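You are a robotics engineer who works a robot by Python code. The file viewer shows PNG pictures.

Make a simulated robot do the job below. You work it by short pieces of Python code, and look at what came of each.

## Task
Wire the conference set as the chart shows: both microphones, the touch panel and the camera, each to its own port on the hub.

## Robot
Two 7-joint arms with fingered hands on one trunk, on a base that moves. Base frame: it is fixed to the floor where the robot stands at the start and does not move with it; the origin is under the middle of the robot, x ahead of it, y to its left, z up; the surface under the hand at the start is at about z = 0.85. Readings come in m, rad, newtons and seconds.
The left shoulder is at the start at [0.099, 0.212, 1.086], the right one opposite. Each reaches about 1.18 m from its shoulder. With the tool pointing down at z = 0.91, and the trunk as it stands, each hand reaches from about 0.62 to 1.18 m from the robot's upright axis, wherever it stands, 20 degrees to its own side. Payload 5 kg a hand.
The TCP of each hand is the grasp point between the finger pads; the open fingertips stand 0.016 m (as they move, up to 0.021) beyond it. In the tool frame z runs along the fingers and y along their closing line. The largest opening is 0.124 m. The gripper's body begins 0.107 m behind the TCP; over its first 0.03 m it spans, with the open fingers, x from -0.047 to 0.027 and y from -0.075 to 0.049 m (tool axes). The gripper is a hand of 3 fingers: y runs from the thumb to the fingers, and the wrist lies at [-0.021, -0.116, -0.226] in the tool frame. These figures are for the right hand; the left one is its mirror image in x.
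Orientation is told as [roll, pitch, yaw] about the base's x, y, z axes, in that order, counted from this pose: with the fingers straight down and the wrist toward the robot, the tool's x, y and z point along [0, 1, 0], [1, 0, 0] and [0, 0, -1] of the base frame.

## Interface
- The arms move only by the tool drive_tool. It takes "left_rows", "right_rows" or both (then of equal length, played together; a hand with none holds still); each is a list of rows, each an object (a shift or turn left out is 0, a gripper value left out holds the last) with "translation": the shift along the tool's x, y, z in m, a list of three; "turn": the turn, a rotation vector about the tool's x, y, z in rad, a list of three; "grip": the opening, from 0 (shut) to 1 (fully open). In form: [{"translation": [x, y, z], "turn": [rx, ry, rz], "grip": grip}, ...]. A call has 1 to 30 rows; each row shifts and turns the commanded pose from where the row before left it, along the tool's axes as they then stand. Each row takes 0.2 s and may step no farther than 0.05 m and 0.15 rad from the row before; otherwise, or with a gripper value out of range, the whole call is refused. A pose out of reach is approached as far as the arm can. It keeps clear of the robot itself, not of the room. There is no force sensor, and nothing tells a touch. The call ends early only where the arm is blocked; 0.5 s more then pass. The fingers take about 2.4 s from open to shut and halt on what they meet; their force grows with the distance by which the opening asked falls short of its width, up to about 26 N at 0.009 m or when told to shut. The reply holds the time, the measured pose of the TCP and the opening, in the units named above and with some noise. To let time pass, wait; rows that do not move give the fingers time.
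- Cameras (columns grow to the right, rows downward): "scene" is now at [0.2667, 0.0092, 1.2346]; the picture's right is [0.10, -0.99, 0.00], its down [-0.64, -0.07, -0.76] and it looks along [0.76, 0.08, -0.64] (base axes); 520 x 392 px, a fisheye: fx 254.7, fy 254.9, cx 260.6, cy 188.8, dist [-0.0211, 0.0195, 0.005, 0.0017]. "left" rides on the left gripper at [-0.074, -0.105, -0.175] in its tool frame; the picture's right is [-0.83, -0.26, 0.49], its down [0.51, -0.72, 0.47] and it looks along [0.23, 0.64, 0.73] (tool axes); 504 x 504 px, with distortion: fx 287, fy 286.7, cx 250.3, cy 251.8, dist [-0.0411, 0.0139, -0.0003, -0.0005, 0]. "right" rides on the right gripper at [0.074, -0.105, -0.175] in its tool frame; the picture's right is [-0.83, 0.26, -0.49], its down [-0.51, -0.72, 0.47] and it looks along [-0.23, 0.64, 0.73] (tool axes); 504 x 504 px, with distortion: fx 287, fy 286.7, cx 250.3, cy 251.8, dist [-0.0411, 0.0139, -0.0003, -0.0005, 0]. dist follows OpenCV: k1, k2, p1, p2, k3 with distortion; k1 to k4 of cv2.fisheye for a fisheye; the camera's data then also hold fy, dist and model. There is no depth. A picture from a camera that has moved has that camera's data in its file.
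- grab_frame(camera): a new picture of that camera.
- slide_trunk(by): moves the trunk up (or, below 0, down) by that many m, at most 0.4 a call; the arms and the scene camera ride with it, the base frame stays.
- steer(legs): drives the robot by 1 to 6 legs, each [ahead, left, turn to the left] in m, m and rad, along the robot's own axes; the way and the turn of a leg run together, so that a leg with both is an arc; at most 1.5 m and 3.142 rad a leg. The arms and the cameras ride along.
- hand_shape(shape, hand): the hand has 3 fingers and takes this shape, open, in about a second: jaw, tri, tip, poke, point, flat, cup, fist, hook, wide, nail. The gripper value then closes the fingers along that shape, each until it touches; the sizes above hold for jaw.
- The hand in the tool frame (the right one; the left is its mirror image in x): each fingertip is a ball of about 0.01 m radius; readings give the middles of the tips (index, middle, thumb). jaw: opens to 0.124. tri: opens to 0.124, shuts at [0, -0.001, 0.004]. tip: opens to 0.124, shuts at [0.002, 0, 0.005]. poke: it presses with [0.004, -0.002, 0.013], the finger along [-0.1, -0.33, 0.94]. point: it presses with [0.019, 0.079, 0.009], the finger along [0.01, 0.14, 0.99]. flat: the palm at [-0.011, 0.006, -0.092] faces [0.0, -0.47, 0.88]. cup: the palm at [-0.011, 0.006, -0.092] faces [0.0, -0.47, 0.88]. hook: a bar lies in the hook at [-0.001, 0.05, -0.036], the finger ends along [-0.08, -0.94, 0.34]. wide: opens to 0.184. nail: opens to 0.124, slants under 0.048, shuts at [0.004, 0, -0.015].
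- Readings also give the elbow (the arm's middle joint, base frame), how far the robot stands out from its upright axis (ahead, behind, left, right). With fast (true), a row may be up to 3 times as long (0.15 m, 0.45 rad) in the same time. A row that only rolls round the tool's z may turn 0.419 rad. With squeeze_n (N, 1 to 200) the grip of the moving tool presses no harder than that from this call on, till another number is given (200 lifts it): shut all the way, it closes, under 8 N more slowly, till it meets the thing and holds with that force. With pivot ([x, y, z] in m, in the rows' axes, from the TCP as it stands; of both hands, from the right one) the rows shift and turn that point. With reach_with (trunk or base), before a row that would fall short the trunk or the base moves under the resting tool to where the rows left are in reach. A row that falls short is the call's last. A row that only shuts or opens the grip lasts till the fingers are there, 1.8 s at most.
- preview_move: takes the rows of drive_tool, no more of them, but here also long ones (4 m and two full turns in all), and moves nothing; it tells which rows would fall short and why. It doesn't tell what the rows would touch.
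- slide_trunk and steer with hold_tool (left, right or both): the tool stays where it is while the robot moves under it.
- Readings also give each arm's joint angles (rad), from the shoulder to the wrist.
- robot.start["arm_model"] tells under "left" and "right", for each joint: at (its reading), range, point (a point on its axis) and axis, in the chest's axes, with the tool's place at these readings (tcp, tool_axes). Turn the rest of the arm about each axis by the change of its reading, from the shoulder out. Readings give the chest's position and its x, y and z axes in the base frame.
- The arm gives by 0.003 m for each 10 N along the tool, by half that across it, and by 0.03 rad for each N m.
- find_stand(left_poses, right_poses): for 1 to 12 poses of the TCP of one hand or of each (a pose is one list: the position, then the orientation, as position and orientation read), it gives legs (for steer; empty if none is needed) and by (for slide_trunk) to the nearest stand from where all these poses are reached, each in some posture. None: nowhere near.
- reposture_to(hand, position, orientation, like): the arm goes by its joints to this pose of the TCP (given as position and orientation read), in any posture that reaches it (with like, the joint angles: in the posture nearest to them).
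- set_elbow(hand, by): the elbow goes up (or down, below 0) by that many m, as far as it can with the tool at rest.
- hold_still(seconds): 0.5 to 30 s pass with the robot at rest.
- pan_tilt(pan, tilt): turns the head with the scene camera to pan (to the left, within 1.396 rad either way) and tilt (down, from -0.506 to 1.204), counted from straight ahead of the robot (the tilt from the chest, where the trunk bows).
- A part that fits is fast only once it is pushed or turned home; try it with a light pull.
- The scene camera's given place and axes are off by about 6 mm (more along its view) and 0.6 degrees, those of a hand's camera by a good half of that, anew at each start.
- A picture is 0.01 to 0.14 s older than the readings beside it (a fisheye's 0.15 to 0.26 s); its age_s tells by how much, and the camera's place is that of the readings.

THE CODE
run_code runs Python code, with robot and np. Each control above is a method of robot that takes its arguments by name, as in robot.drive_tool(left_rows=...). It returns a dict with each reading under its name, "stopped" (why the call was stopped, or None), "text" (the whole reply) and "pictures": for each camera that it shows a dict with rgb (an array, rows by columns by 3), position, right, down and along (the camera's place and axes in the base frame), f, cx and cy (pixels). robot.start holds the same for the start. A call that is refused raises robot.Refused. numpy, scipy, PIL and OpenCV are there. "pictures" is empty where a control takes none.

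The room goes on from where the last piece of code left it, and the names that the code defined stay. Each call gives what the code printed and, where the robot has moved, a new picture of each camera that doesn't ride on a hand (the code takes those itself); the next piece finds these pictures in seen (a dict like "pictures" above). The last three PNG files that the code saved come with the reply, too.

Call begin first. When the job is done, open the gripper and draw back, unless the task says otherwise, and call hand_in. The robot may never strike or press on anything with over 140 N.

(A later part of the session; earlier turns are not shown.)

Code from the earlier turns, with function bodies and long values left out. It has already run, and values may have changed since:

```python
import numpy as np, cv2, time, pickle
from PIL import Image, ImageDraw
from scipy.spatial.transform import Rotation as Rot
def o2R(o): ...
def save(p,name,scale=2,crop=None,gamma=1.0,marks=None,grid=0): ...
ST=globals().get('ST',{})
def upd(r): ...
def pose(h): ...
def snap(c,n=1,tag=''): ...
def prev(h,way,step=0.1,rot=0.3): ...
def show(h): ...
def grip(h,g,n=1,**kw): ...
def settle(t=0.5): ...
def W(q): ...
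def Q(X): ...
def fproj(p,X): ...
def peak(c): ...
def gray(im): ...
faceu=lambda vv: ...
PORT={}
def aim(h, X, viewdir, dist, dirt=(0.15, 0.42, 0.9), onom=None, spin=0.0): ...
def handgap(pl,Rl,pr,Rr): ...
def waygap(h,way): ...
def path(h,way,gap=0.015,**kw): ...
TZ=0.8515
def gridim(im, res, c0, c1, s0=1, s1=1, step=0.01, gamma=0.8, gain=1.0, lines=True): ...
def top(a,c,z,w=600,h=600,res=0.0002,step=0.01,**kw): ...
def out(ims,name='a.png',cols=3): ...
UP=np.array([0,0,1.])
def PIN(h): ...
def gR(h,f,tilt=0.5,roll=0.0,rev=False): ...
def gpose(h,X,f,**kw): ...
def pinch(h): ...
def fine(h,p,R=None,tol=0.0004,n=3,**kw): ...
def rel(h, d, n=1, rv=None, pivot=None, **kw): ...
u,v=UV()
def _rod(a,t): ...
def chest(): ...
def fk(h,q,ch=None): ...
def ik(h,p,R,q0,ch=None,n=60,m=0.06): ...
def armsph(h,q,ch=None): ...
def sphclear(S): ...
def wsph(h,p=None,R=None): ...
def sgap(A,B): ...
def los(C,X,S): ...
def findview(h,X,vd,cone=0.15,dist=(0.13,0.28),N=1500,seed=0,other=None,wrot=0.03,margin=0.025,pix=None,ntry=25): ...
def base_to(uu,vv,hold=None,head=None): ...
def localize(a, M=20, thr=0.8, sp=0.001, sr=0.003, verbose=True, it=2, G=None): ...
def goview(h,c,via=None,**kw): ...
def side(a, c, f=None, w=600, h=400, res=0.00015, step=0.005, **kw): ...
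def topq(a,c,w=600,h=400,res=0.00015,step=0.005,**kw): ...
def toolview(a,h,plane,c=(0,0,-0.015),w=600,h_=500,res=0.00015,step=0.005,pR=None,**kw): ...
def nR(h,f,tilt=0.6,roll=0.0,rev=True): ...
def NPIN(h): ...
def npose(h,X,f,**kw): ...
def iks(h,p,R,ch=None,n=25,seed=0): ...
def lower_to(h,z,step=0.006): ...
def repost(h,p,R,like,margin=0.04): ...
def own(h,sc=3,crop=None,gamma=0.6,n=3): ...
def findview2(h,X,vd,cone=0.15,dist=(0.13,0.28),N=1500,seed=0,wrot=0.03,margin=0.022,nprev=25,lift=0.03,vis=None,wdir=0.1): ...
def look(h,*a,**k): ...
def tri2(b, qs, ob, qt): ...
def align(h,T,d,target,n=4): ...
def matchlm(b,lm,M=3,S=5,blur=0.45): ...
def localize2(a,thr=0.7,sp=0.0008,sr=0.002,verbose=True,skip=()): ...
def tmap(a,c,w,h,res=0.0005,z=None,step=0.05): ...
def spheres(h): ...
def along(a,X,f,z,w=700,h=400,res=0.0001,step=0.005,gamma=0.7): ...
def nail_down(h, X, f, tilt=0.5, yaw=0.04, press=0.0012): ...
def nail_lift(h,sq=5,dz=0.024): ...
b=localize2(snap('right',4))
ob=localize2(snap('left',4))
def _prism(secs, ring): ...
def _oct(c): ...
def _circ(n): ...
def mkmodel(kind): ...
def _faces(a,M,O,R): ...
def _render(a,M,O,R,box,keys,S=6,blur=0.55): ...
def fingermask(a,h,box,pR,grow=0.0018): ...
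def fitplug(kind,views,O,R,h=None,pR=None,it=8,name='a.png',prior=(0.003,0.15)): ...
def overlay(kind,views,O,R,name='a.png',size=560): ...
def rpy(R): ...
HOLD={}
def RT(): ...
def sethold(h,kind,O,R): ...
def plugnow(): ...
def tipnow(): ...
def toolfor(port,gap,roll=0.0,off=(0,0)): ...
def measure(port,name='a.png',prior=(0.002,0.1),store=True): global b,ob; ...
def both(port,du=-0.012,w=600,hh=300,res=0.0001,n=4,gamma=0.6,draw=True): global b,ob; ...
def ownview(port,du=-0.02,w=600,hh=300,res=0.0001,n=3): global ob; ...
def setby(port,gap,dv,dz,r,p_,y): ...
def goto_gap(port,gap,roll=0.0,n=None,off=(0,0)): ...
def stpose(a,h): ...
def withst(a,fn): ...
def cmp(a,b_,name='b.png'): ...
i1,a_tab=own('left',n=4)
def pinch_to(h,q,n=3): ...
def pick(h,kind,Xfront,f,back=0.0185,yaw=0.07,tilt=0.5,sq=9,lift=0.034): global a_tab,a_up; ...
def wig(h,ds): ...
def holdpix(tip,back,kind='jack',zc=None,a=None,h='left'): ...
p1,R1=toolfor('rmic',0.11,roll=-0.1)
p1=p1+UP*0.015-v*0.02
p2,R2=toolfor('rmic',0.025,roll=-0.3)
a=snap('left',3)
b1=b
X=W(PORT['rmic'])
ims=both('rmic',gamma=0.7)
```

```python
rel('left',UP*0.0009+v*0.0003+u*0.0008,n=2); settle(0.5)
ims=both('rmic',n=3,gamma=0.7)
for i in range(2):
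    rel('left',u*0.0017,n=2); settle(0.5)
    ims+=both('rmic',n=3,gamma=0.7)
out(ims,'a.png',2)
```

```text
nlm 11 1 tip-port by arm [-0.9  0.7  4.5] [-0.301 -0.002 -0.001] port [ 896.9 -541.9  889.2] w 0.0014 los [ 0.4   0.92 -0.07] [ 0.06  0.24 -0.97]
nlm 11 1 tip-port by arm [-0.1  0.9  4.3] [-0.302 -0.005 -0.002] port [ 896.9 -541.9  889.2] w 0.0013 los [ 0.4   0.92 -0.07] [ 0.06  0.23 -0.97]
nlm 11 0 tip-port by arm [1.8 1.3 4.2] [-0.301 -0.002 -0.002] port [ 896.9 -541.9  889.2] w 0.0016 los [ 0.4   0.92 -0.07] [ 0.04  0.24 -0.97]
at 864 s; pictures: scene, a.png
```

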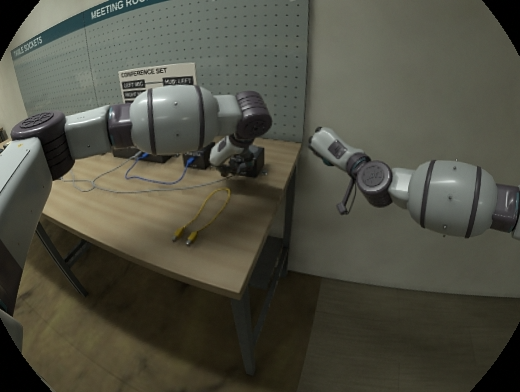

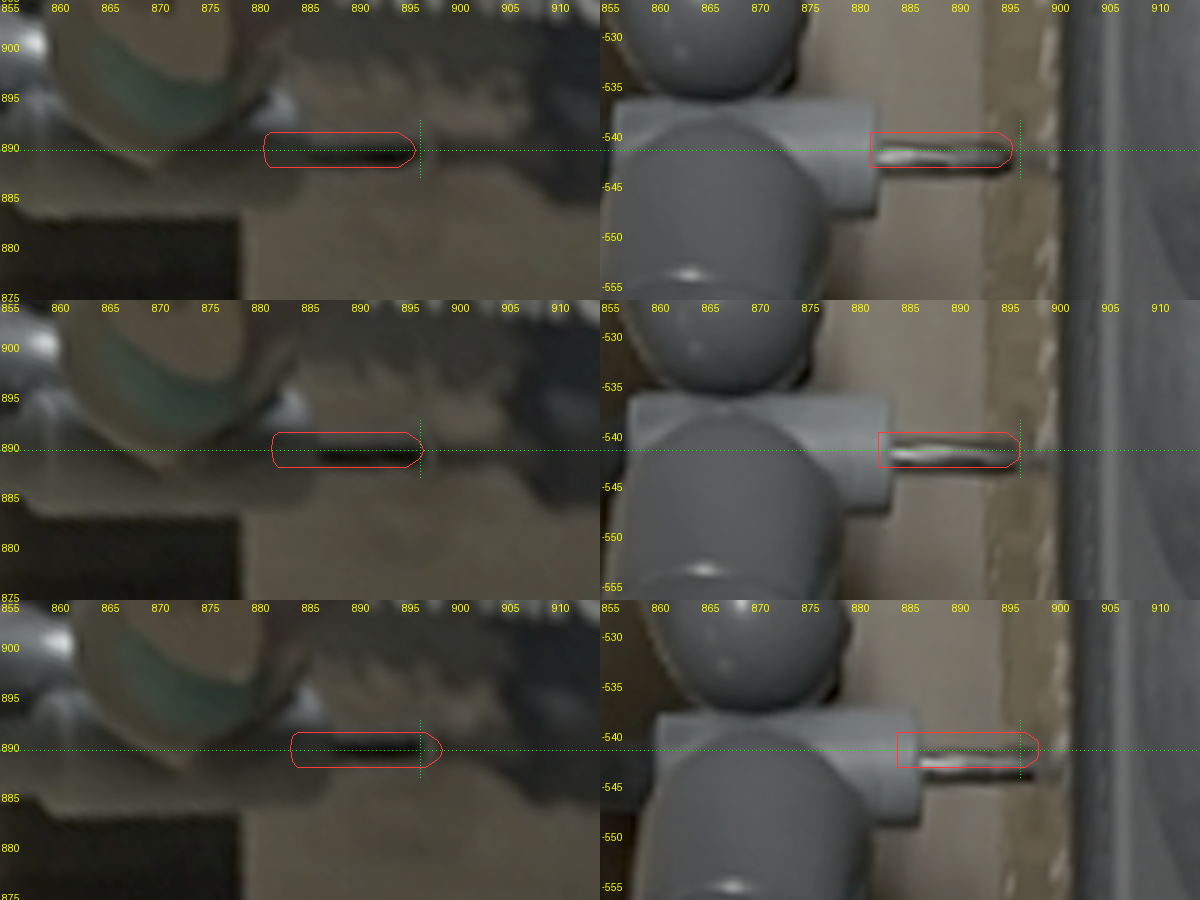

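```python
ims=[]
for i in range(3):
    rel('left',u*0.0025,n=2); settle(0.5)
    ims+=both('rmic',n=3,gamma=0.7)
out(ims,'a.png',2)
```

```text
nlm 11 1 tip-port by arm [3.6 0.3 5.3] [-0.301 -0.002 -0.002] port [ 896.9 -541.9  889.2] w 0.0026 los [ 0.4   0.91 -0.07] [ 0.04  0.23 -0.97]
nlm 12 0 tip-port by arm [6.4 0.1 5.5] [-0.301 -0.002 -0.002] port [ 896.9 -541.9  889.2] w 0.0026 los [ 0.4   0.91 -0.07] [ 0.02  0.24 -0.97]
nlm 12 0 tip-port by arm [7.7 0.3 4.1] [-0.301 -0.002 -0.002] port [ 896.9 -541.9  889.2] w 0.0026 los [ 0.4   0.91 -0.07] [ 0.01  0.24 -0.97]
at 867 s; pictures: scene, a.png
```

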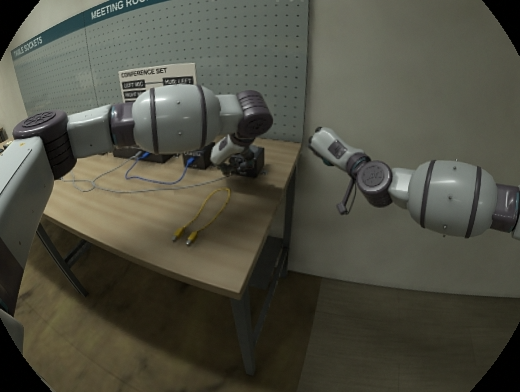

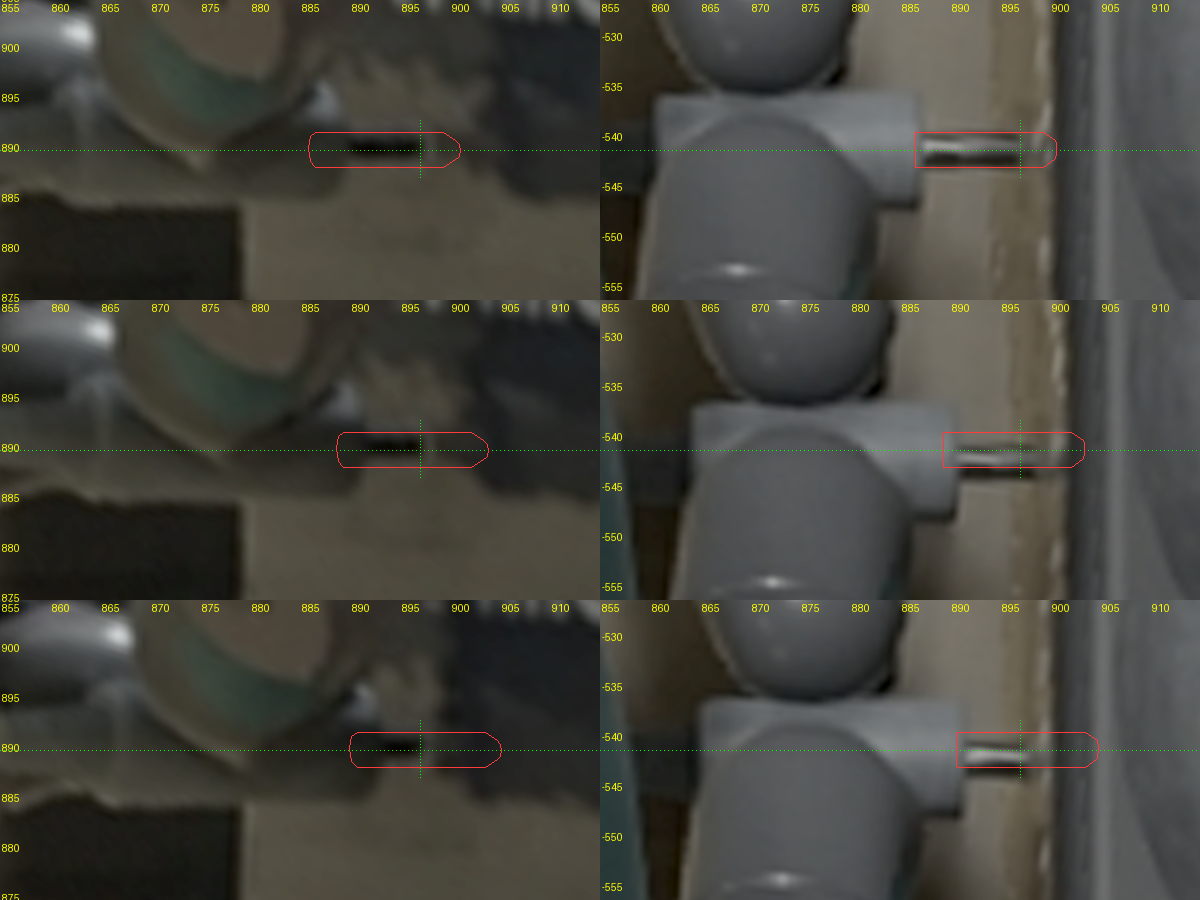

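```python
rel('left',u*0.0022,n=2); settle(0.5)
grip('left',0.19); rel('left',-u*0.020,n=4); settle(0.5)
print([np.round(Q(x),4) for x in pinch('left')])
ims=both('rmic',du=-0.025,w=700,hh=400,n=3,gamma=0.7,draw=False)
out(ims,'a.png',2)
```

```text
left width 0.0239 tips [[-0.0056, 0.0218, -0.0134], [0.0126, -0.0041, -0.058], [-0.002, -0.0224, -0.016]]
[array([ 0.8564, -0.5172,  0.8888]), array([ 0.8603, -0.5593,  0.9023])]
nlm 12 2 tip-port by arm [-8.6  1.1  4. ] [-0.301 -0.002 -0.001] port [ 896.9 -541.9  889.2] w 0.0242 los [ 0.36  0.93 -0.07] [ 0.03  0.23 -0.97]
at 872 s; pictures: scene, a.png
```

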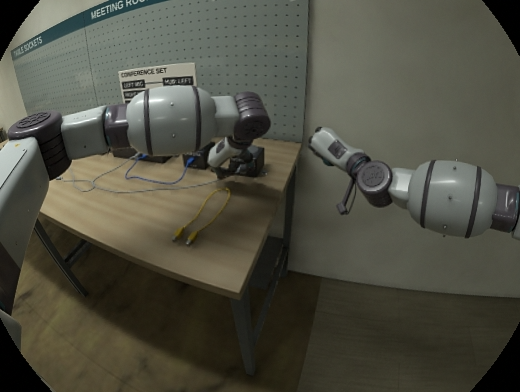

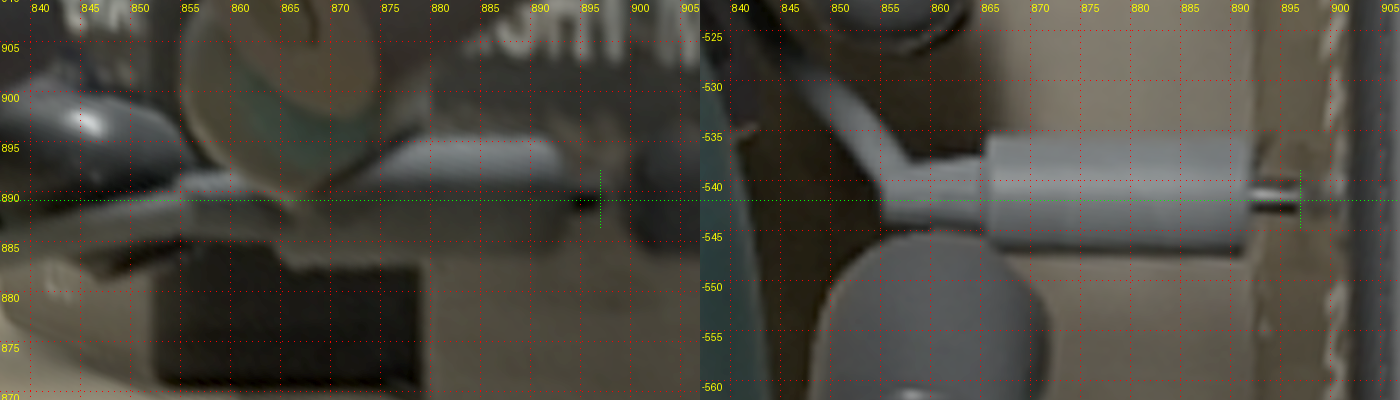

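```python
pinch_to('left',[0.8555,-0.5412,0.8895])
grip('left',0.0,squeeze_n=14); settle(0.5)
ims=both('rmic',du=-0.025,w=700,hh=260,n=3,gamma=0.7,draw=False)
for dd in (0.004,0.003,0.003):
    rel('left',u*dd,n=3); settle(0.5); print(np.round(Q(np.mean(pinch('left'),0)),4))
    ims+=both('rmic',du=-0.025,w=700,hh=260,n=3,gamma=0.7,draw=False)
out(ims,'a.png',2)
```

```text
pinch [ 854.4 -519.8  883.2  858.2 -562.   896.7]
left width 0.0005 tips [[-0.0058, 0.0082, -0.0138], [0.0117, -0.0033, -0.065], [-0.0033, -0.0148, -0.0153]]
nlm 11 2 tip-port by arm [-11.9  -2.5  -0.7] [-0.301 -0.003 -0.004] port [ 896.9 -541.9  889.2] w 0.0 los [ 0.36  0.93 -0.07] [ 0.05  0.25 -0.97]
[ 0.857  -0.5449  0.8921]
nlm 12 3 tip-port by arm [-9.9 -2.8 -0.7] [-0.299 -0.003 -0.004] port [ 896.9 -541.9  889.2] w 0.0 los [ 0.36  0.93 -0.07] [ 0.04  0.25 -0.97]
[ 0.8591 -0.5444  0.8916]
nlm 12 2 tip-port by arm [-7.8 -2.2 -1.2] [-0.298 -0.005 -0.003] port [ 896.9 -541.9  889.2] w 0.0 los [ 0.36  0.93 -0.07] [ 0.03  0.25 -0.97]
[ 0.8628 -0.5437  0.8903]
nlm 11 2 tip-port by arm [-4.2 -1.5 -2.5] [-0.302 -0.004 -0.003] port [ 896.9 -541.9  889.2] w 0.0 los [ 0.36  0.93 -0.07] [ 0.01  0.25 -0.97]
at 881 s; pictures: scene, a.png
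```

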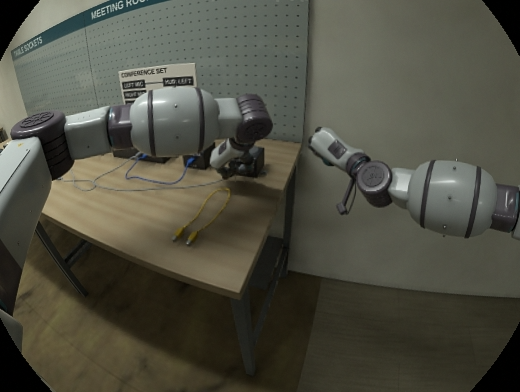

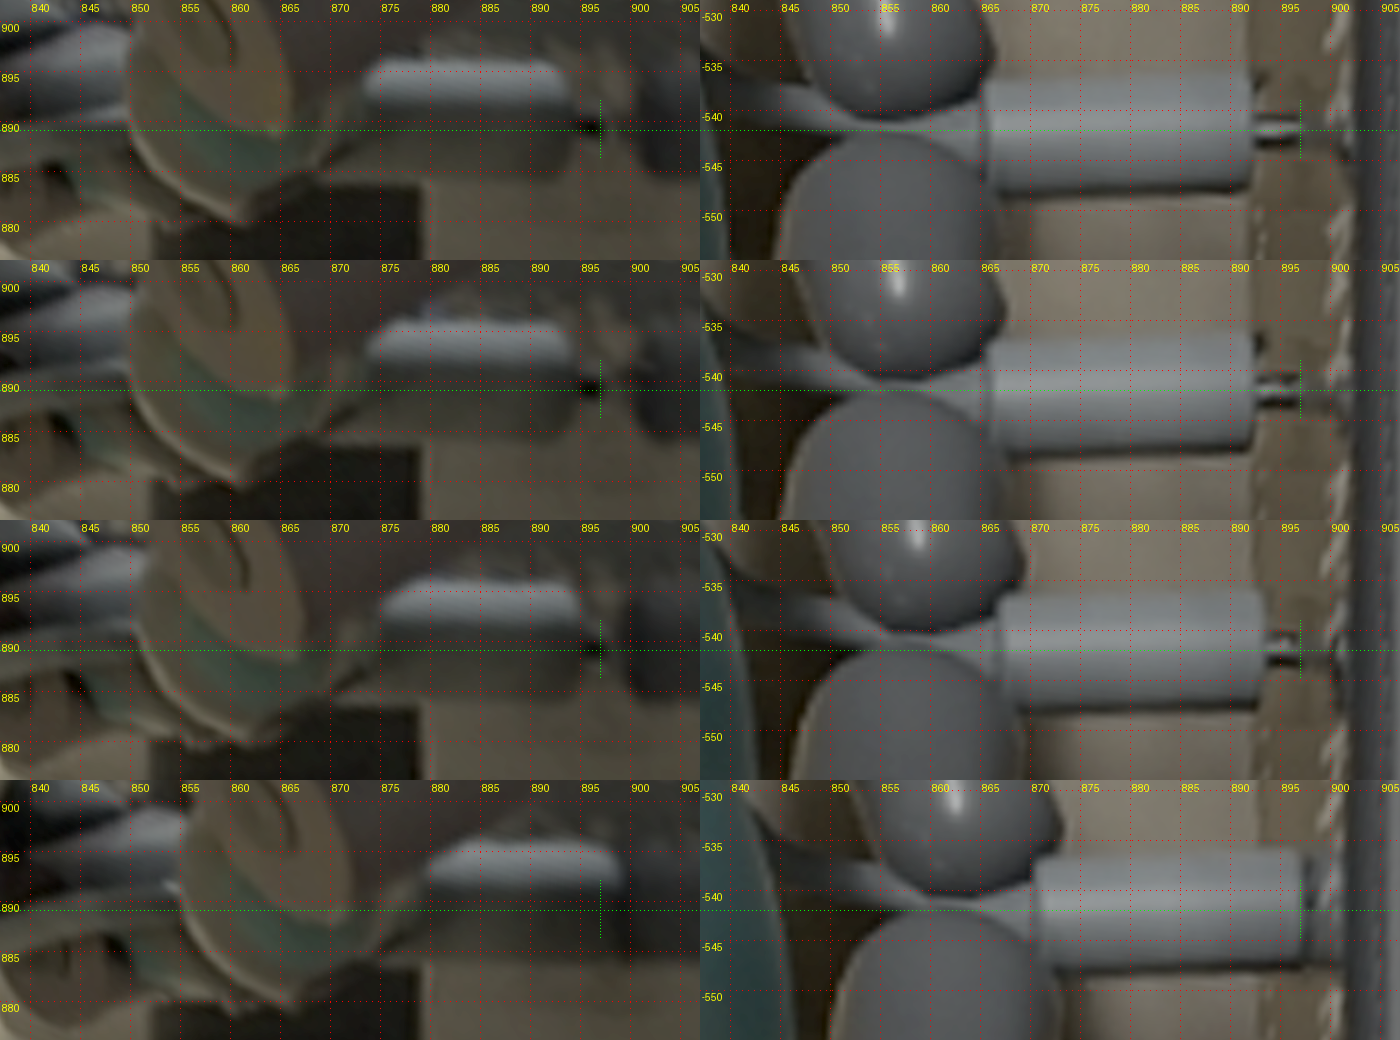

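```python
rel('left',u*0.0012,n=2); settle(0.5)
rel('left',-u*0.008,n=4); settle(0.5)
ims=both('rmic',du=-0.025,w=700,hh=300,n=3,gamma=0.7,draw=False)
grip('left',0.22,squeeze_n=200); rel('left',-u*0.008+UP*0.006,n=3); grip('left',0.3); rel('left',UP*0.025+v*0.004,n=4); settle(0.5)
ims+=both('rmic',du=-0.025,w=700,hh=300,n=3,gamma=0.7,draw=False)
out(ims,'a.png',2)
rel('left',UP*0.05-u*0.04,n=3)
path('right',[(W([0.80,-0.95,1.10]),o2R([-0.5,-0.4,1.4]))],step=0.04,rot=0.12)
path('left',[(W([0.70,-0.42,1.02]),o2R([-0.3,0.0,0.4]))],step=0.04,rot=0.12); settle(0.5)
l=snap('left',3); save(l,'b.png',2,gamma=0.7)
```

```text
nlm 11 2 tip-port by arm [-6.4 -1.8 -3.3] [-0.301 -0.001 -0.001] port [ 896.9 -541.9  889.2] w 0.0 los [ 0.36  0.93 -0.07] [ 0.02  0.25 -0.97]
left width 0.0285 tips [[-0.0037, 0.024, -0.0152], [0.0115, -0.0038, -0.0567], [-0.0036, -0.0235, -0.0163]]
left width 0.0403 tips [[-0.0035, 0.0309, -0.0149], [0.0115, -0.0038, -0.0567], [-0.0027, -0.0297, -0.0158]]
nlm 12 1 tip-port by arm [-16.    1.7  28.5] [-0.301 -0.002 -0.003] port [ 896.9 -541.9  889.2] w 0.0385 los [ 0.36  0.93 -0.07] [ 0.06  0.2  -0.98]
right at [ 0.9011 -0.8572  1.1001] err mm [ 1.6 -0.8  0.1] rot [0.006 0.002 0.002] w 0.0 clear 0.044 ('table', 17)
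left at [ 0.7428 -0.3406  1.0194] err mm [ 0.9  0.  -0.6] rot [0.006 0.002 0.002] w 0.0385 clear 0.085 ('rmic', 0)
at 895 s; pictures: scene, a.png, b.png
```

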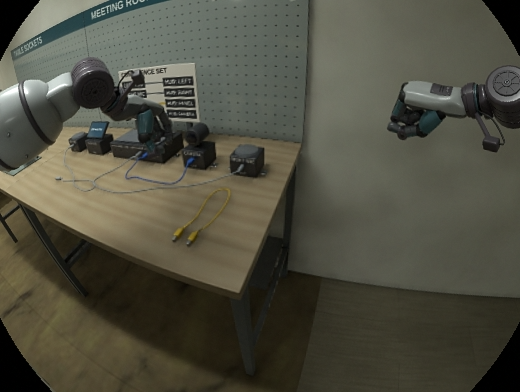

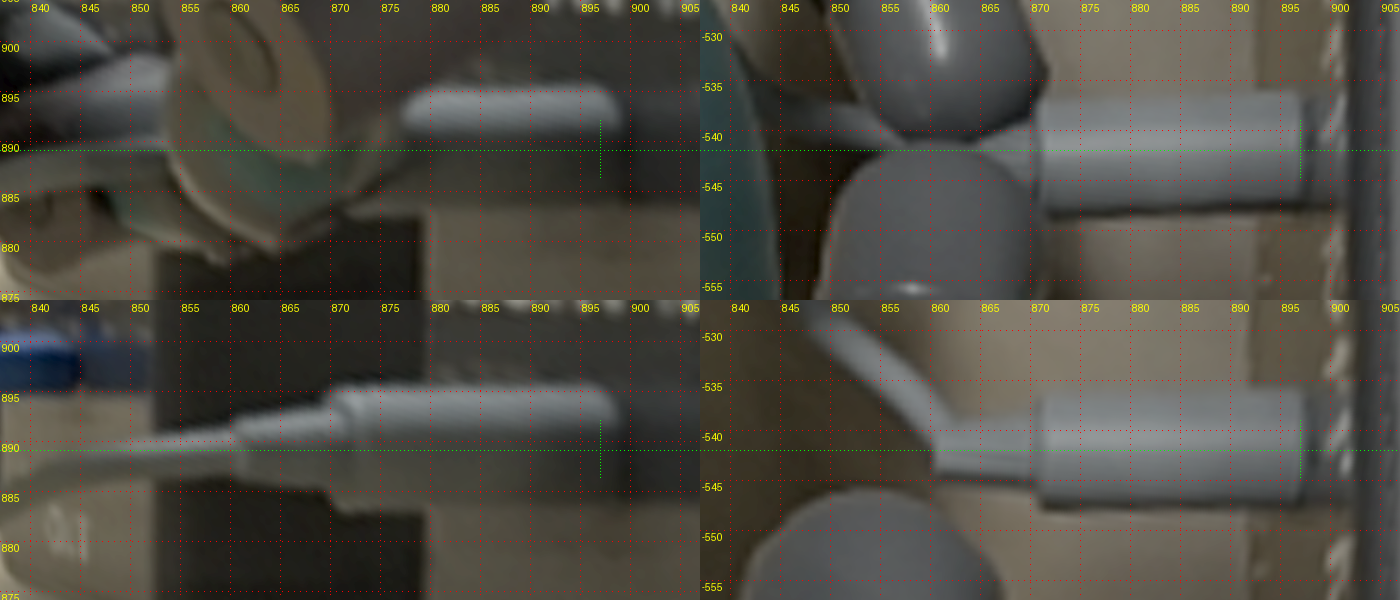

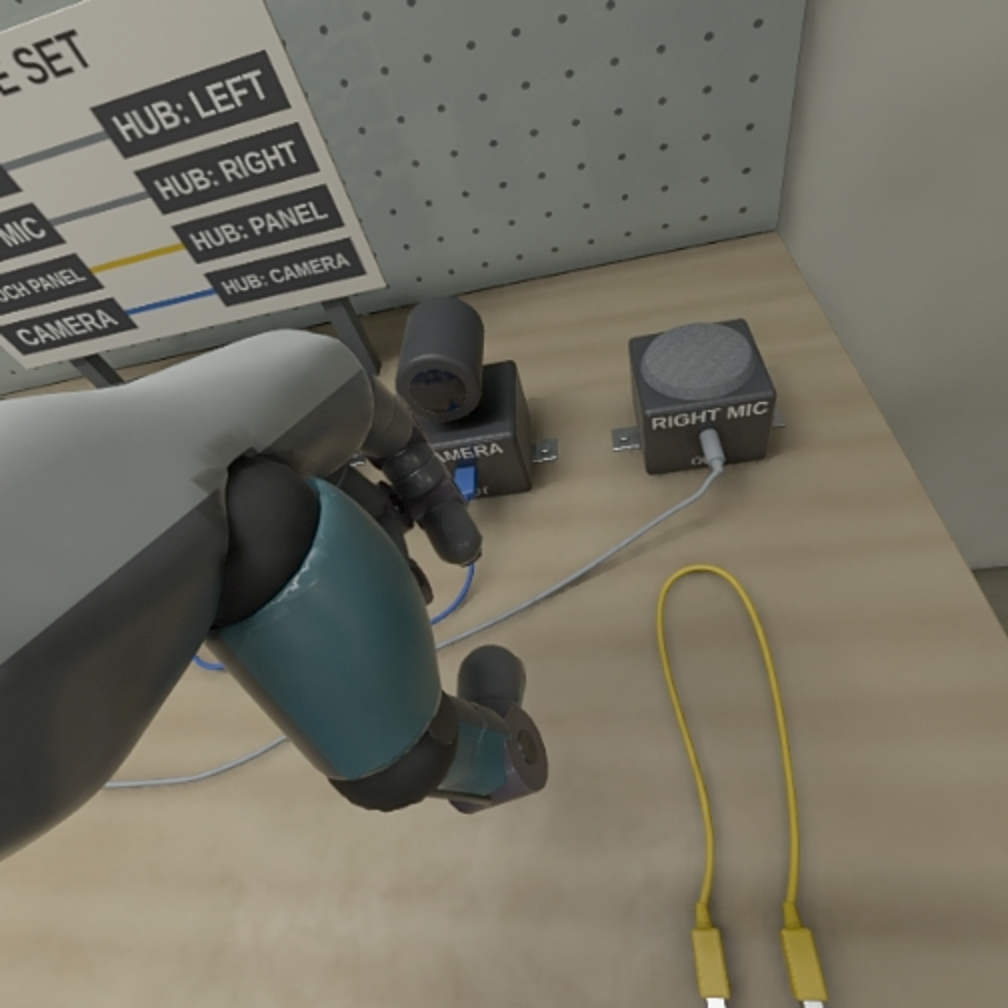

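```python
base_to(-0.1,-0.2); settle(0.5)
a=snap('scene',3); save(a,'a.png',2,gamma=0.8)
l=snap('left',3); save(l,'b.png',2,gamma=0.7)
Image.fromarray(tmap(a,(0.70,0.05),1400,700,res=0.0007)).save('c.png')
```

```text
base [-0.0992 -0.1886  0.    ] 0.113
at 901 s; pictures: scene, a.png, b.png, c.png
```

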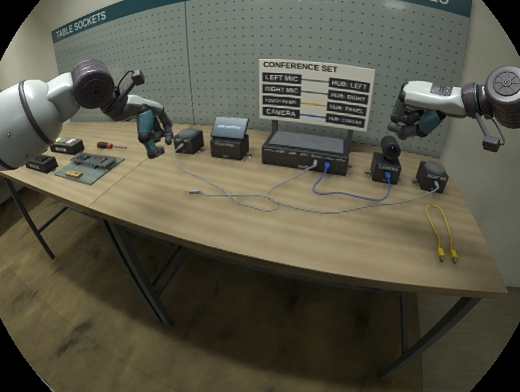

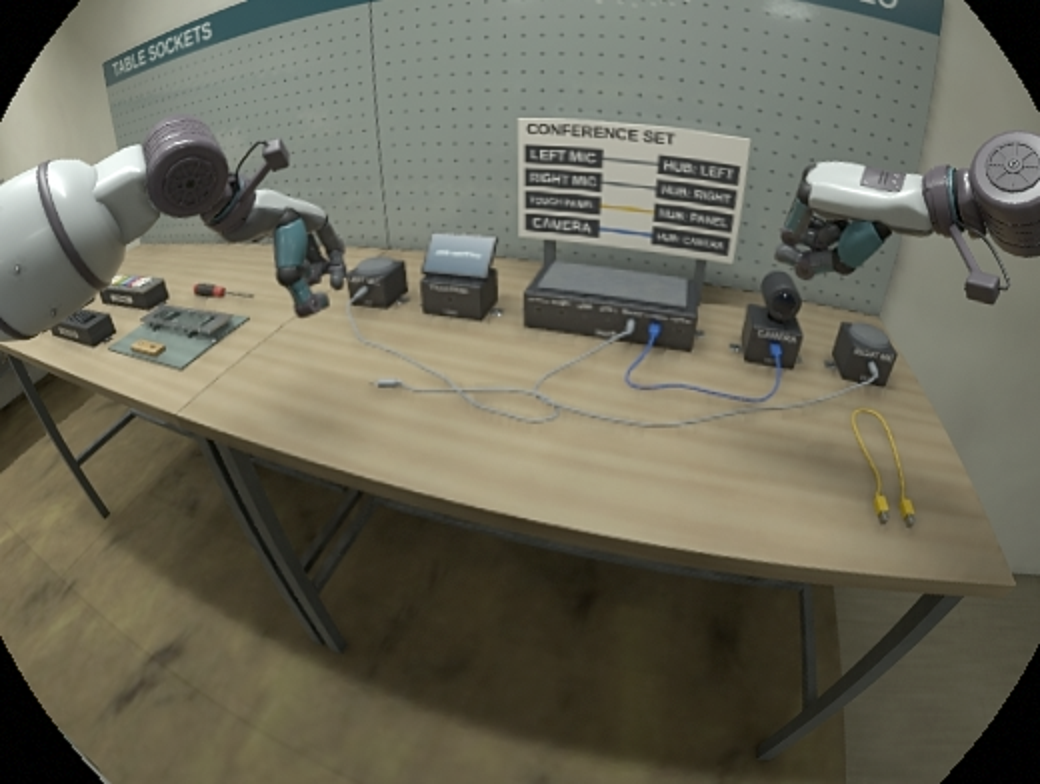

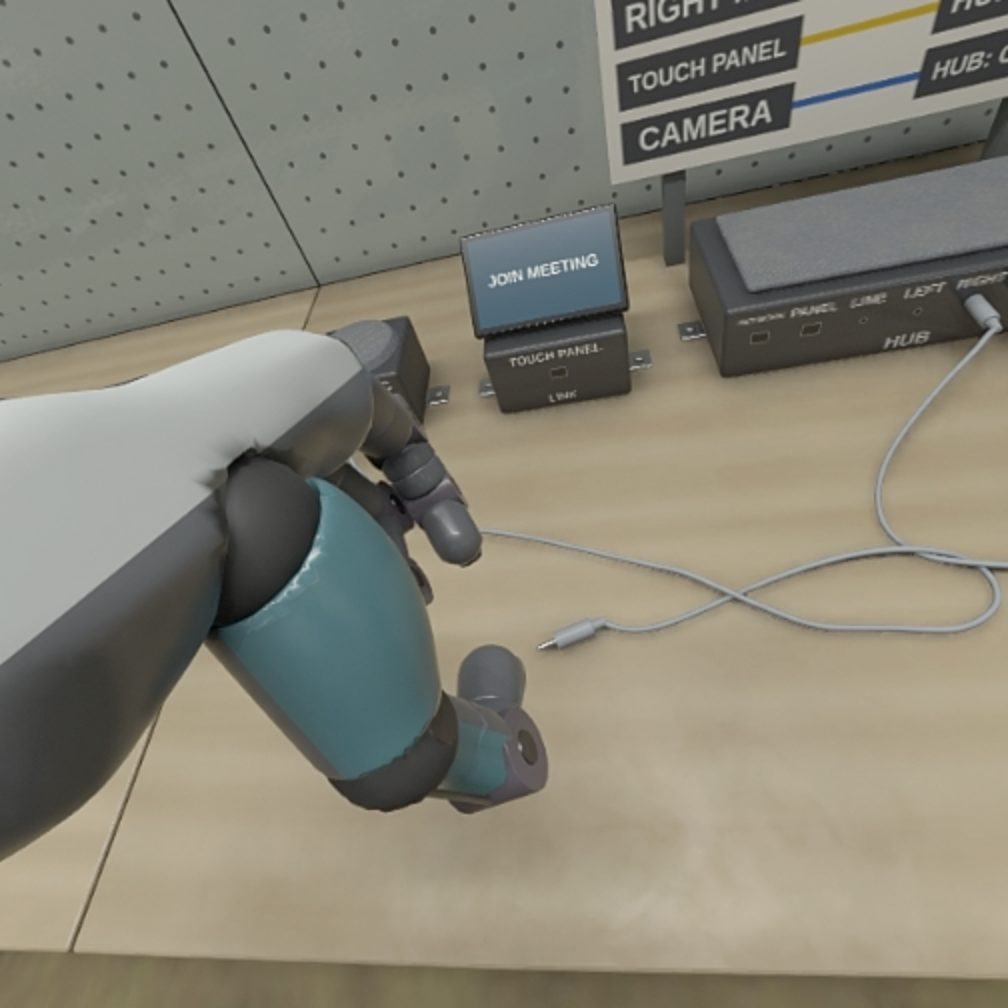

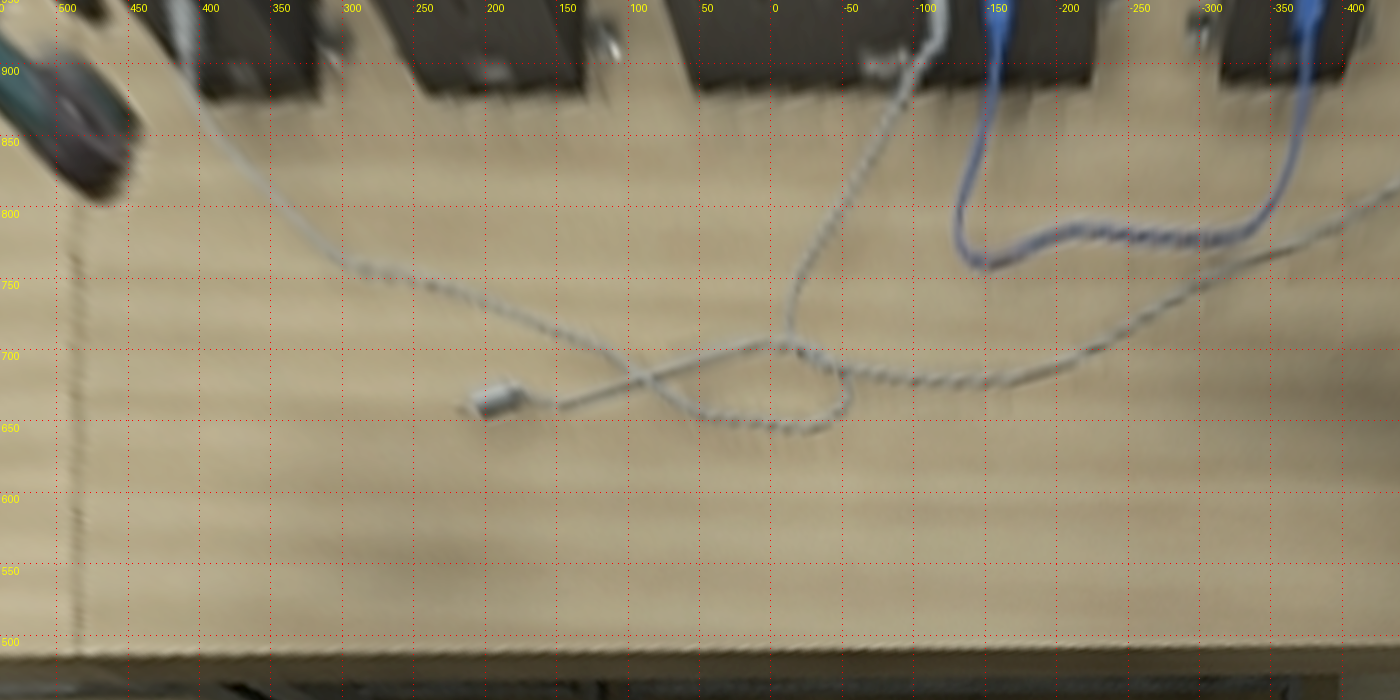

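```python
look('left',W([0.69,-0.02,TZ]),W([0.3,-0.1,-1]),dist=(0.24,0.32),cone=0.3,N=1500,margin=0.035)
l=snap('left',5); lb=localize2(l); save(l,'b.png',2,gamma=0.7)
Image.fromarray(tmap(lb,(0.68,0.03),1400,700,res=0.0002,z=TZ+0.003,step=0.02)).save('a.png')
```

```text
view d=0.242 w [ 0.33 -0.02 -0.94] pix [156. 314.] p [0.6838 0.052  0.8865] o [-0.21  0.07  0.47] q [-0.74  2.12  1.32  1.97  1.09 -1.17  1.52] [0, 0, 0, 0]
arm clear 0.200 [-0.719, 2.119, 1.307, 1.972, 1.105, -1.166, 1.522]
loc 355 14 ['network.t', 'network.p', 'panel.t', 'panel.p', 'line.t', 'line.p', 'left.t', 'left.p', 'right.t', 'dpanel.t1', 'dpanel.t2', 'lmic.t1', 'lmic.t2', 'hub.b'] res 0.04 shift [-0.2  1.   0.4] rot [-0.3 -0.   0.5]
at 904 s; pictures: scene, b.png, a.png
```

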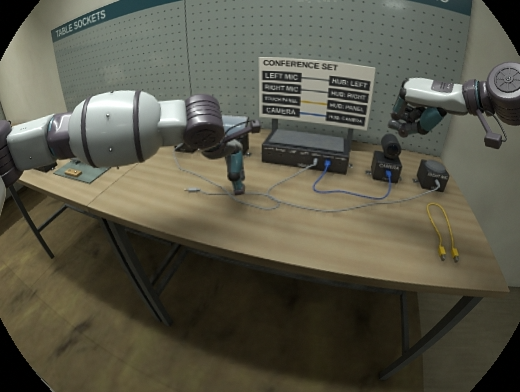

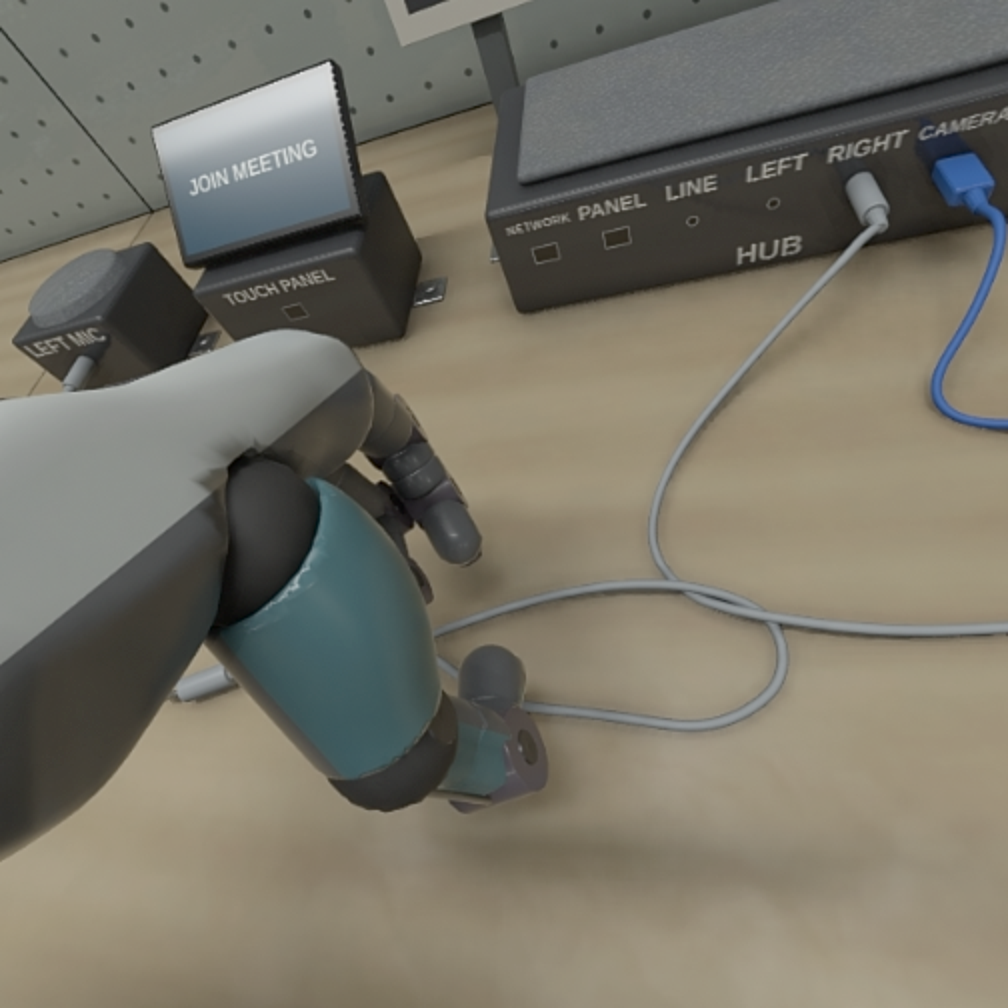

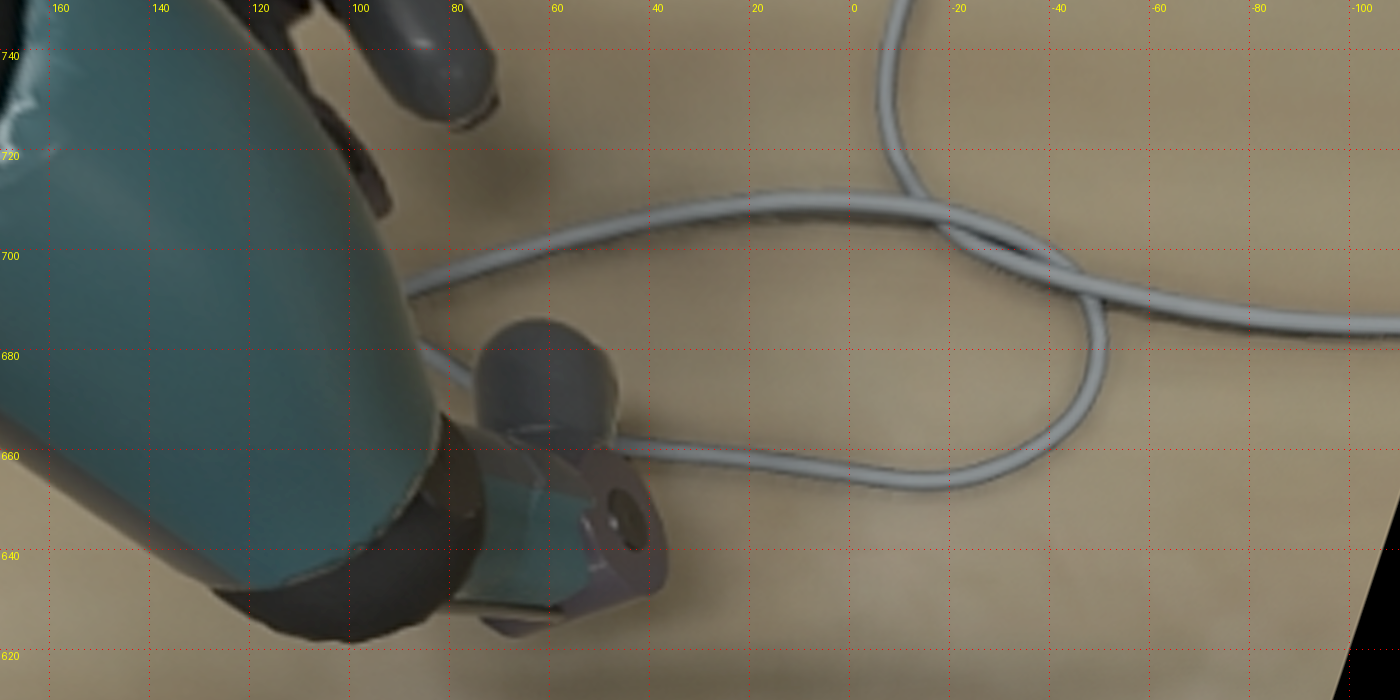

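```python
rel('left',UP*0.04,n=2)
base_to(-0.14,-0.36,hold='left')
upd(robot.hand_shape(shape='tip',hand='left')); grip('left',0.6)
R=Rot.from_rotvec(v*0.13).as_matrix()@gR('left',-v,tilt=0.0,rev=True)
t=np.array(ST['left_fingertips'])
PTS=[(0.678,-0.012),(0.64,-0.04),(0.57,-0.11),(0.535,-0.18)]
way=[(W([a_,b_,TZ+0.0102])-R@t[0],R) for a_,b_ in PTS]
path('left',[(way[0][0]+UP*0.04,R)]); settle(0.5)
print(prev('left',way)['text'][:200]); print([np.round(Q(x),4) for x in pinch('left')])
l=snap('left',3); lb=localize2(l); save(l,'b.png',2,gamma=0.7)
```

```text
base [-0.141 -0.359  0.   ] 0.108
left width 0.0734 tips [[-0.0004, 0.0459, 0.0062], [0.0127, -0.0041, -0.0577], [-0.0003, -0.0477, 0.0043]]
left at [0.6291 0.0547 0.9105] err mm [-1.6  0.8 -0.5] rot [ 0.006 -0.001 -0.001] w 0.0731 clear 0.041 ('table', 0)
every row is in reach
left fingertips at the last pose, as now bent (base frame): [[0.552, -0.12, 0.863], [0.505, -0.117, 0.929], [0.46, -0.139, 0.871]]
[array([ 0.6767, -0.0114,  0.9015]), array([ 0.5838, -0.0194,  0.9096])]
loc 356 20 ['panel.t', 'panel.p', 'line.t', 'line.p', 'left.t', 'left.p', 'right.t', 'camera.t', 'laptop.t', 'laptop.p', 'hub.b'] res 0.05 shift [1.  0.9 0.9] rot [0.2 0.4 1.7]
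at 914 s; pictures: scene, b.png
```

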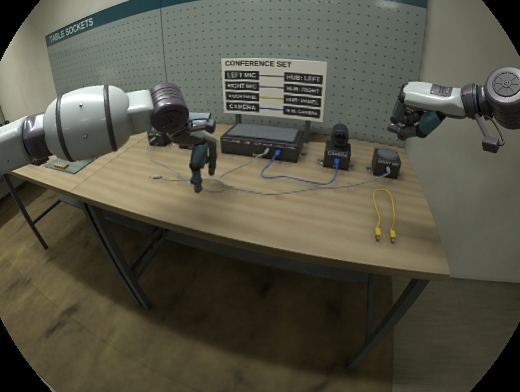

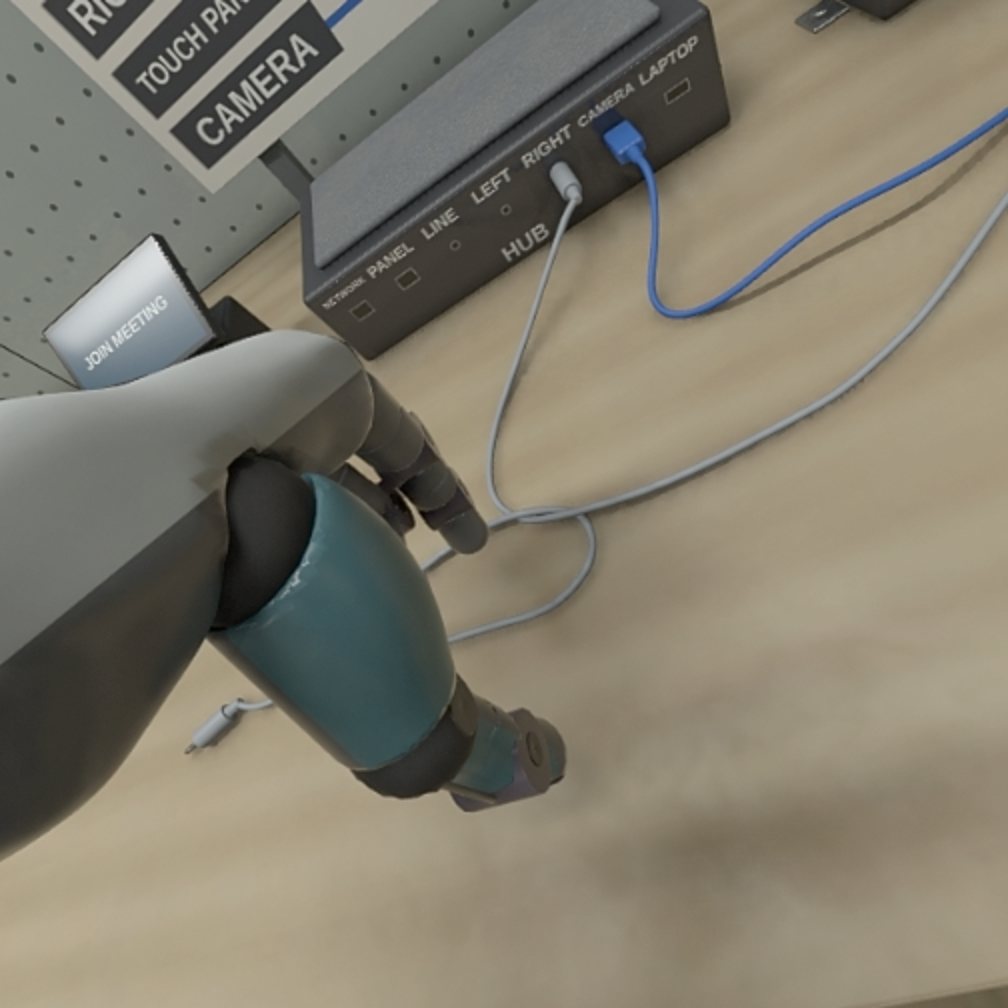

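```python
def drag(q,step=0.008,z=TZ+0.0094,h='left'):
    I=pinch(h)[0]; d=W([q[0],q[1],z])-I
    rel(h,d,n=max(1,int(np.ceil(np.linalg.norm(d)/step)))); settle(0.5); print(np.round(Q(pinch(h)[0]),4))
drag((0.678,-0.012),z=TZ+0.014); drag((0.678,-0.012),step=0.002)
drag((0.64,-0.04)); drag((0.62,-0.06))
l=snap('left',3); save(l,'b.png',2,gamma=0.7)
Image.fromarray(tmap(snap('scene',2),(0.70,0.05),1400,700,res=0.0007)).save('c.png')
```

```text
[ 0.6788 -0.0128  0.8651]
[ 0.6779 -0.0119  0.8615]
[ 0.6418 -0.039   0.8629]
[ 0.6222 -0.0562  0.8618]
at 921 s; pictures: scene, b.png, c.png
```

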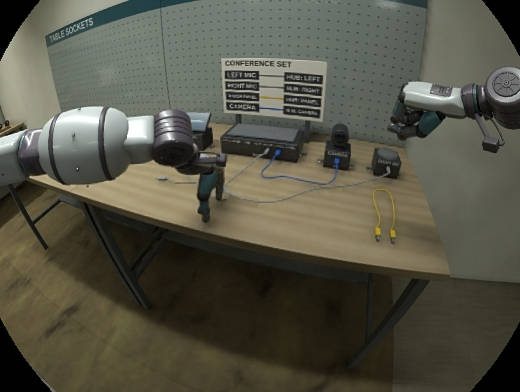

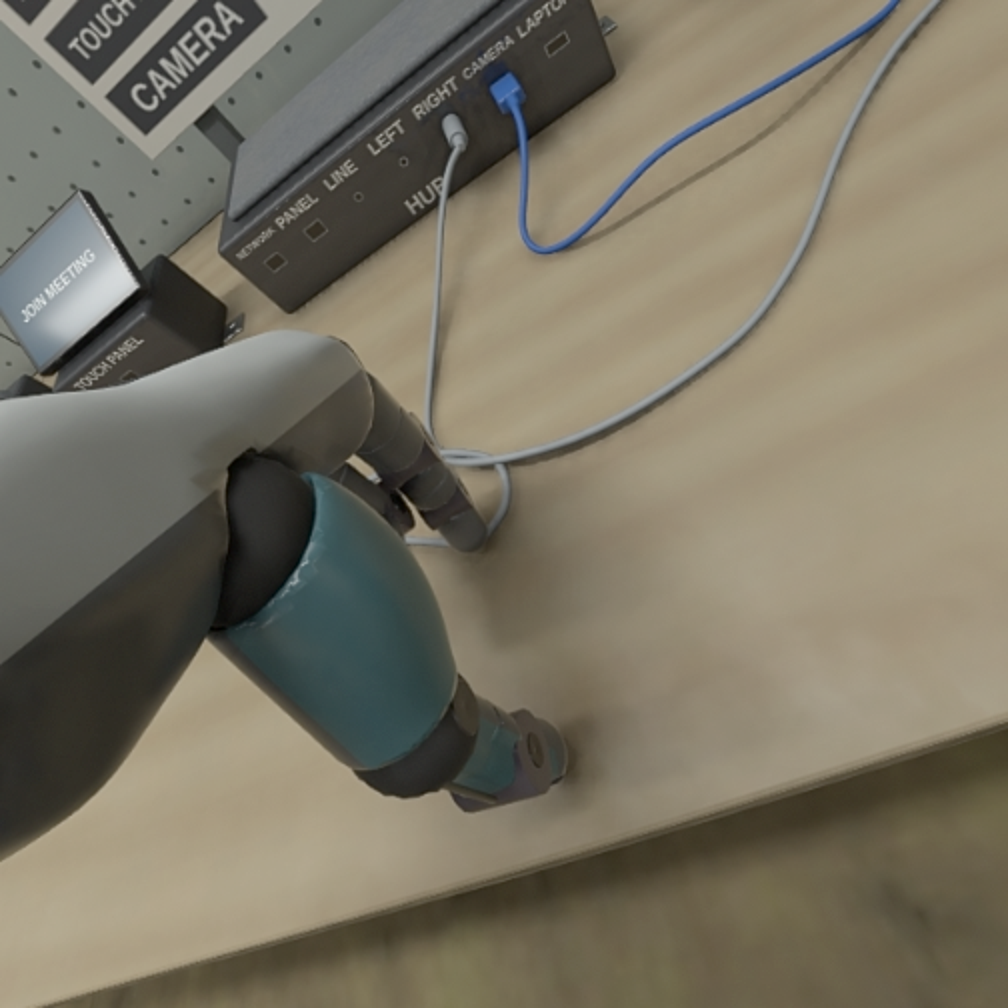

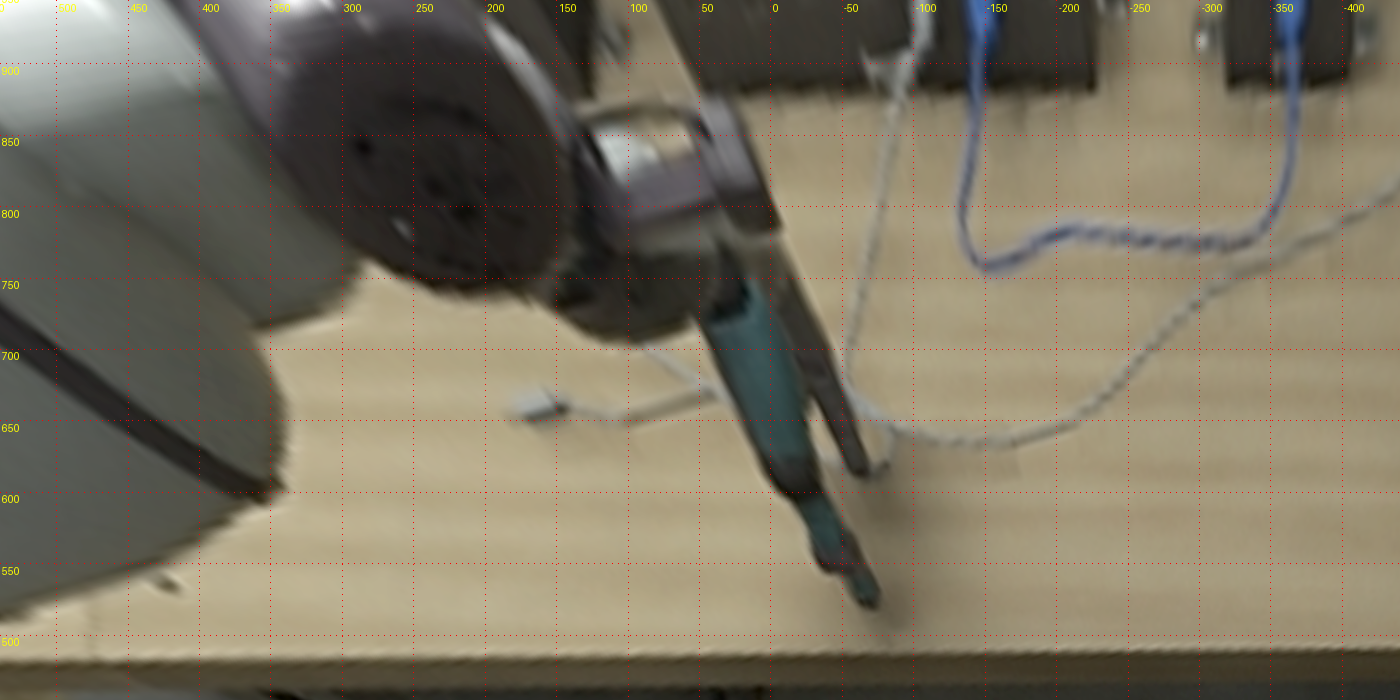

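```python
drag((0.632,-0.044),z=TZ+0.011); rel('left',UP*0.05,n=4)
p,R=pose('left'); path('left',[(W([0.64,0.16,0.99]),o2R([-0.15,0,0.45]))]); settle(0.5)
l=snap('left',4); lb=localize2(l); save(l,'b.png',2,gamma=0.7)
Image.fromarray(tmap(lb,(0.72,0.05),1400,800,res=0.0004,z=TZ+0.003)).save('c.png')
a=snap('scene',3); save(a,'a.png',2,gamma=0.8)
```

```text
[ 0.6263 -0.0482  0.8614]
left at [0.6212 0.2269 0.9902] err mm [ 2.6 -2.4  0.2] rot [-0.002  0.004 -0.002] w 0.0752 clear 0.053 ('table', 0)
loc 359 19 ['network.t', 'network.p', 'panel.t', 'panel.p', 'line.t', 'line.p', 'left.t', 'left.p', 'dpanel.t1', 'dpanel.t2', 'dpanel.b', 'dpanel.p', 'hub.b'] res 0.06 shift [-0.1  1.   0.1] rot [-0.9 -0.7 -0.8]
at 927 s; pictures: scene, b.png, c.png, a.png
```

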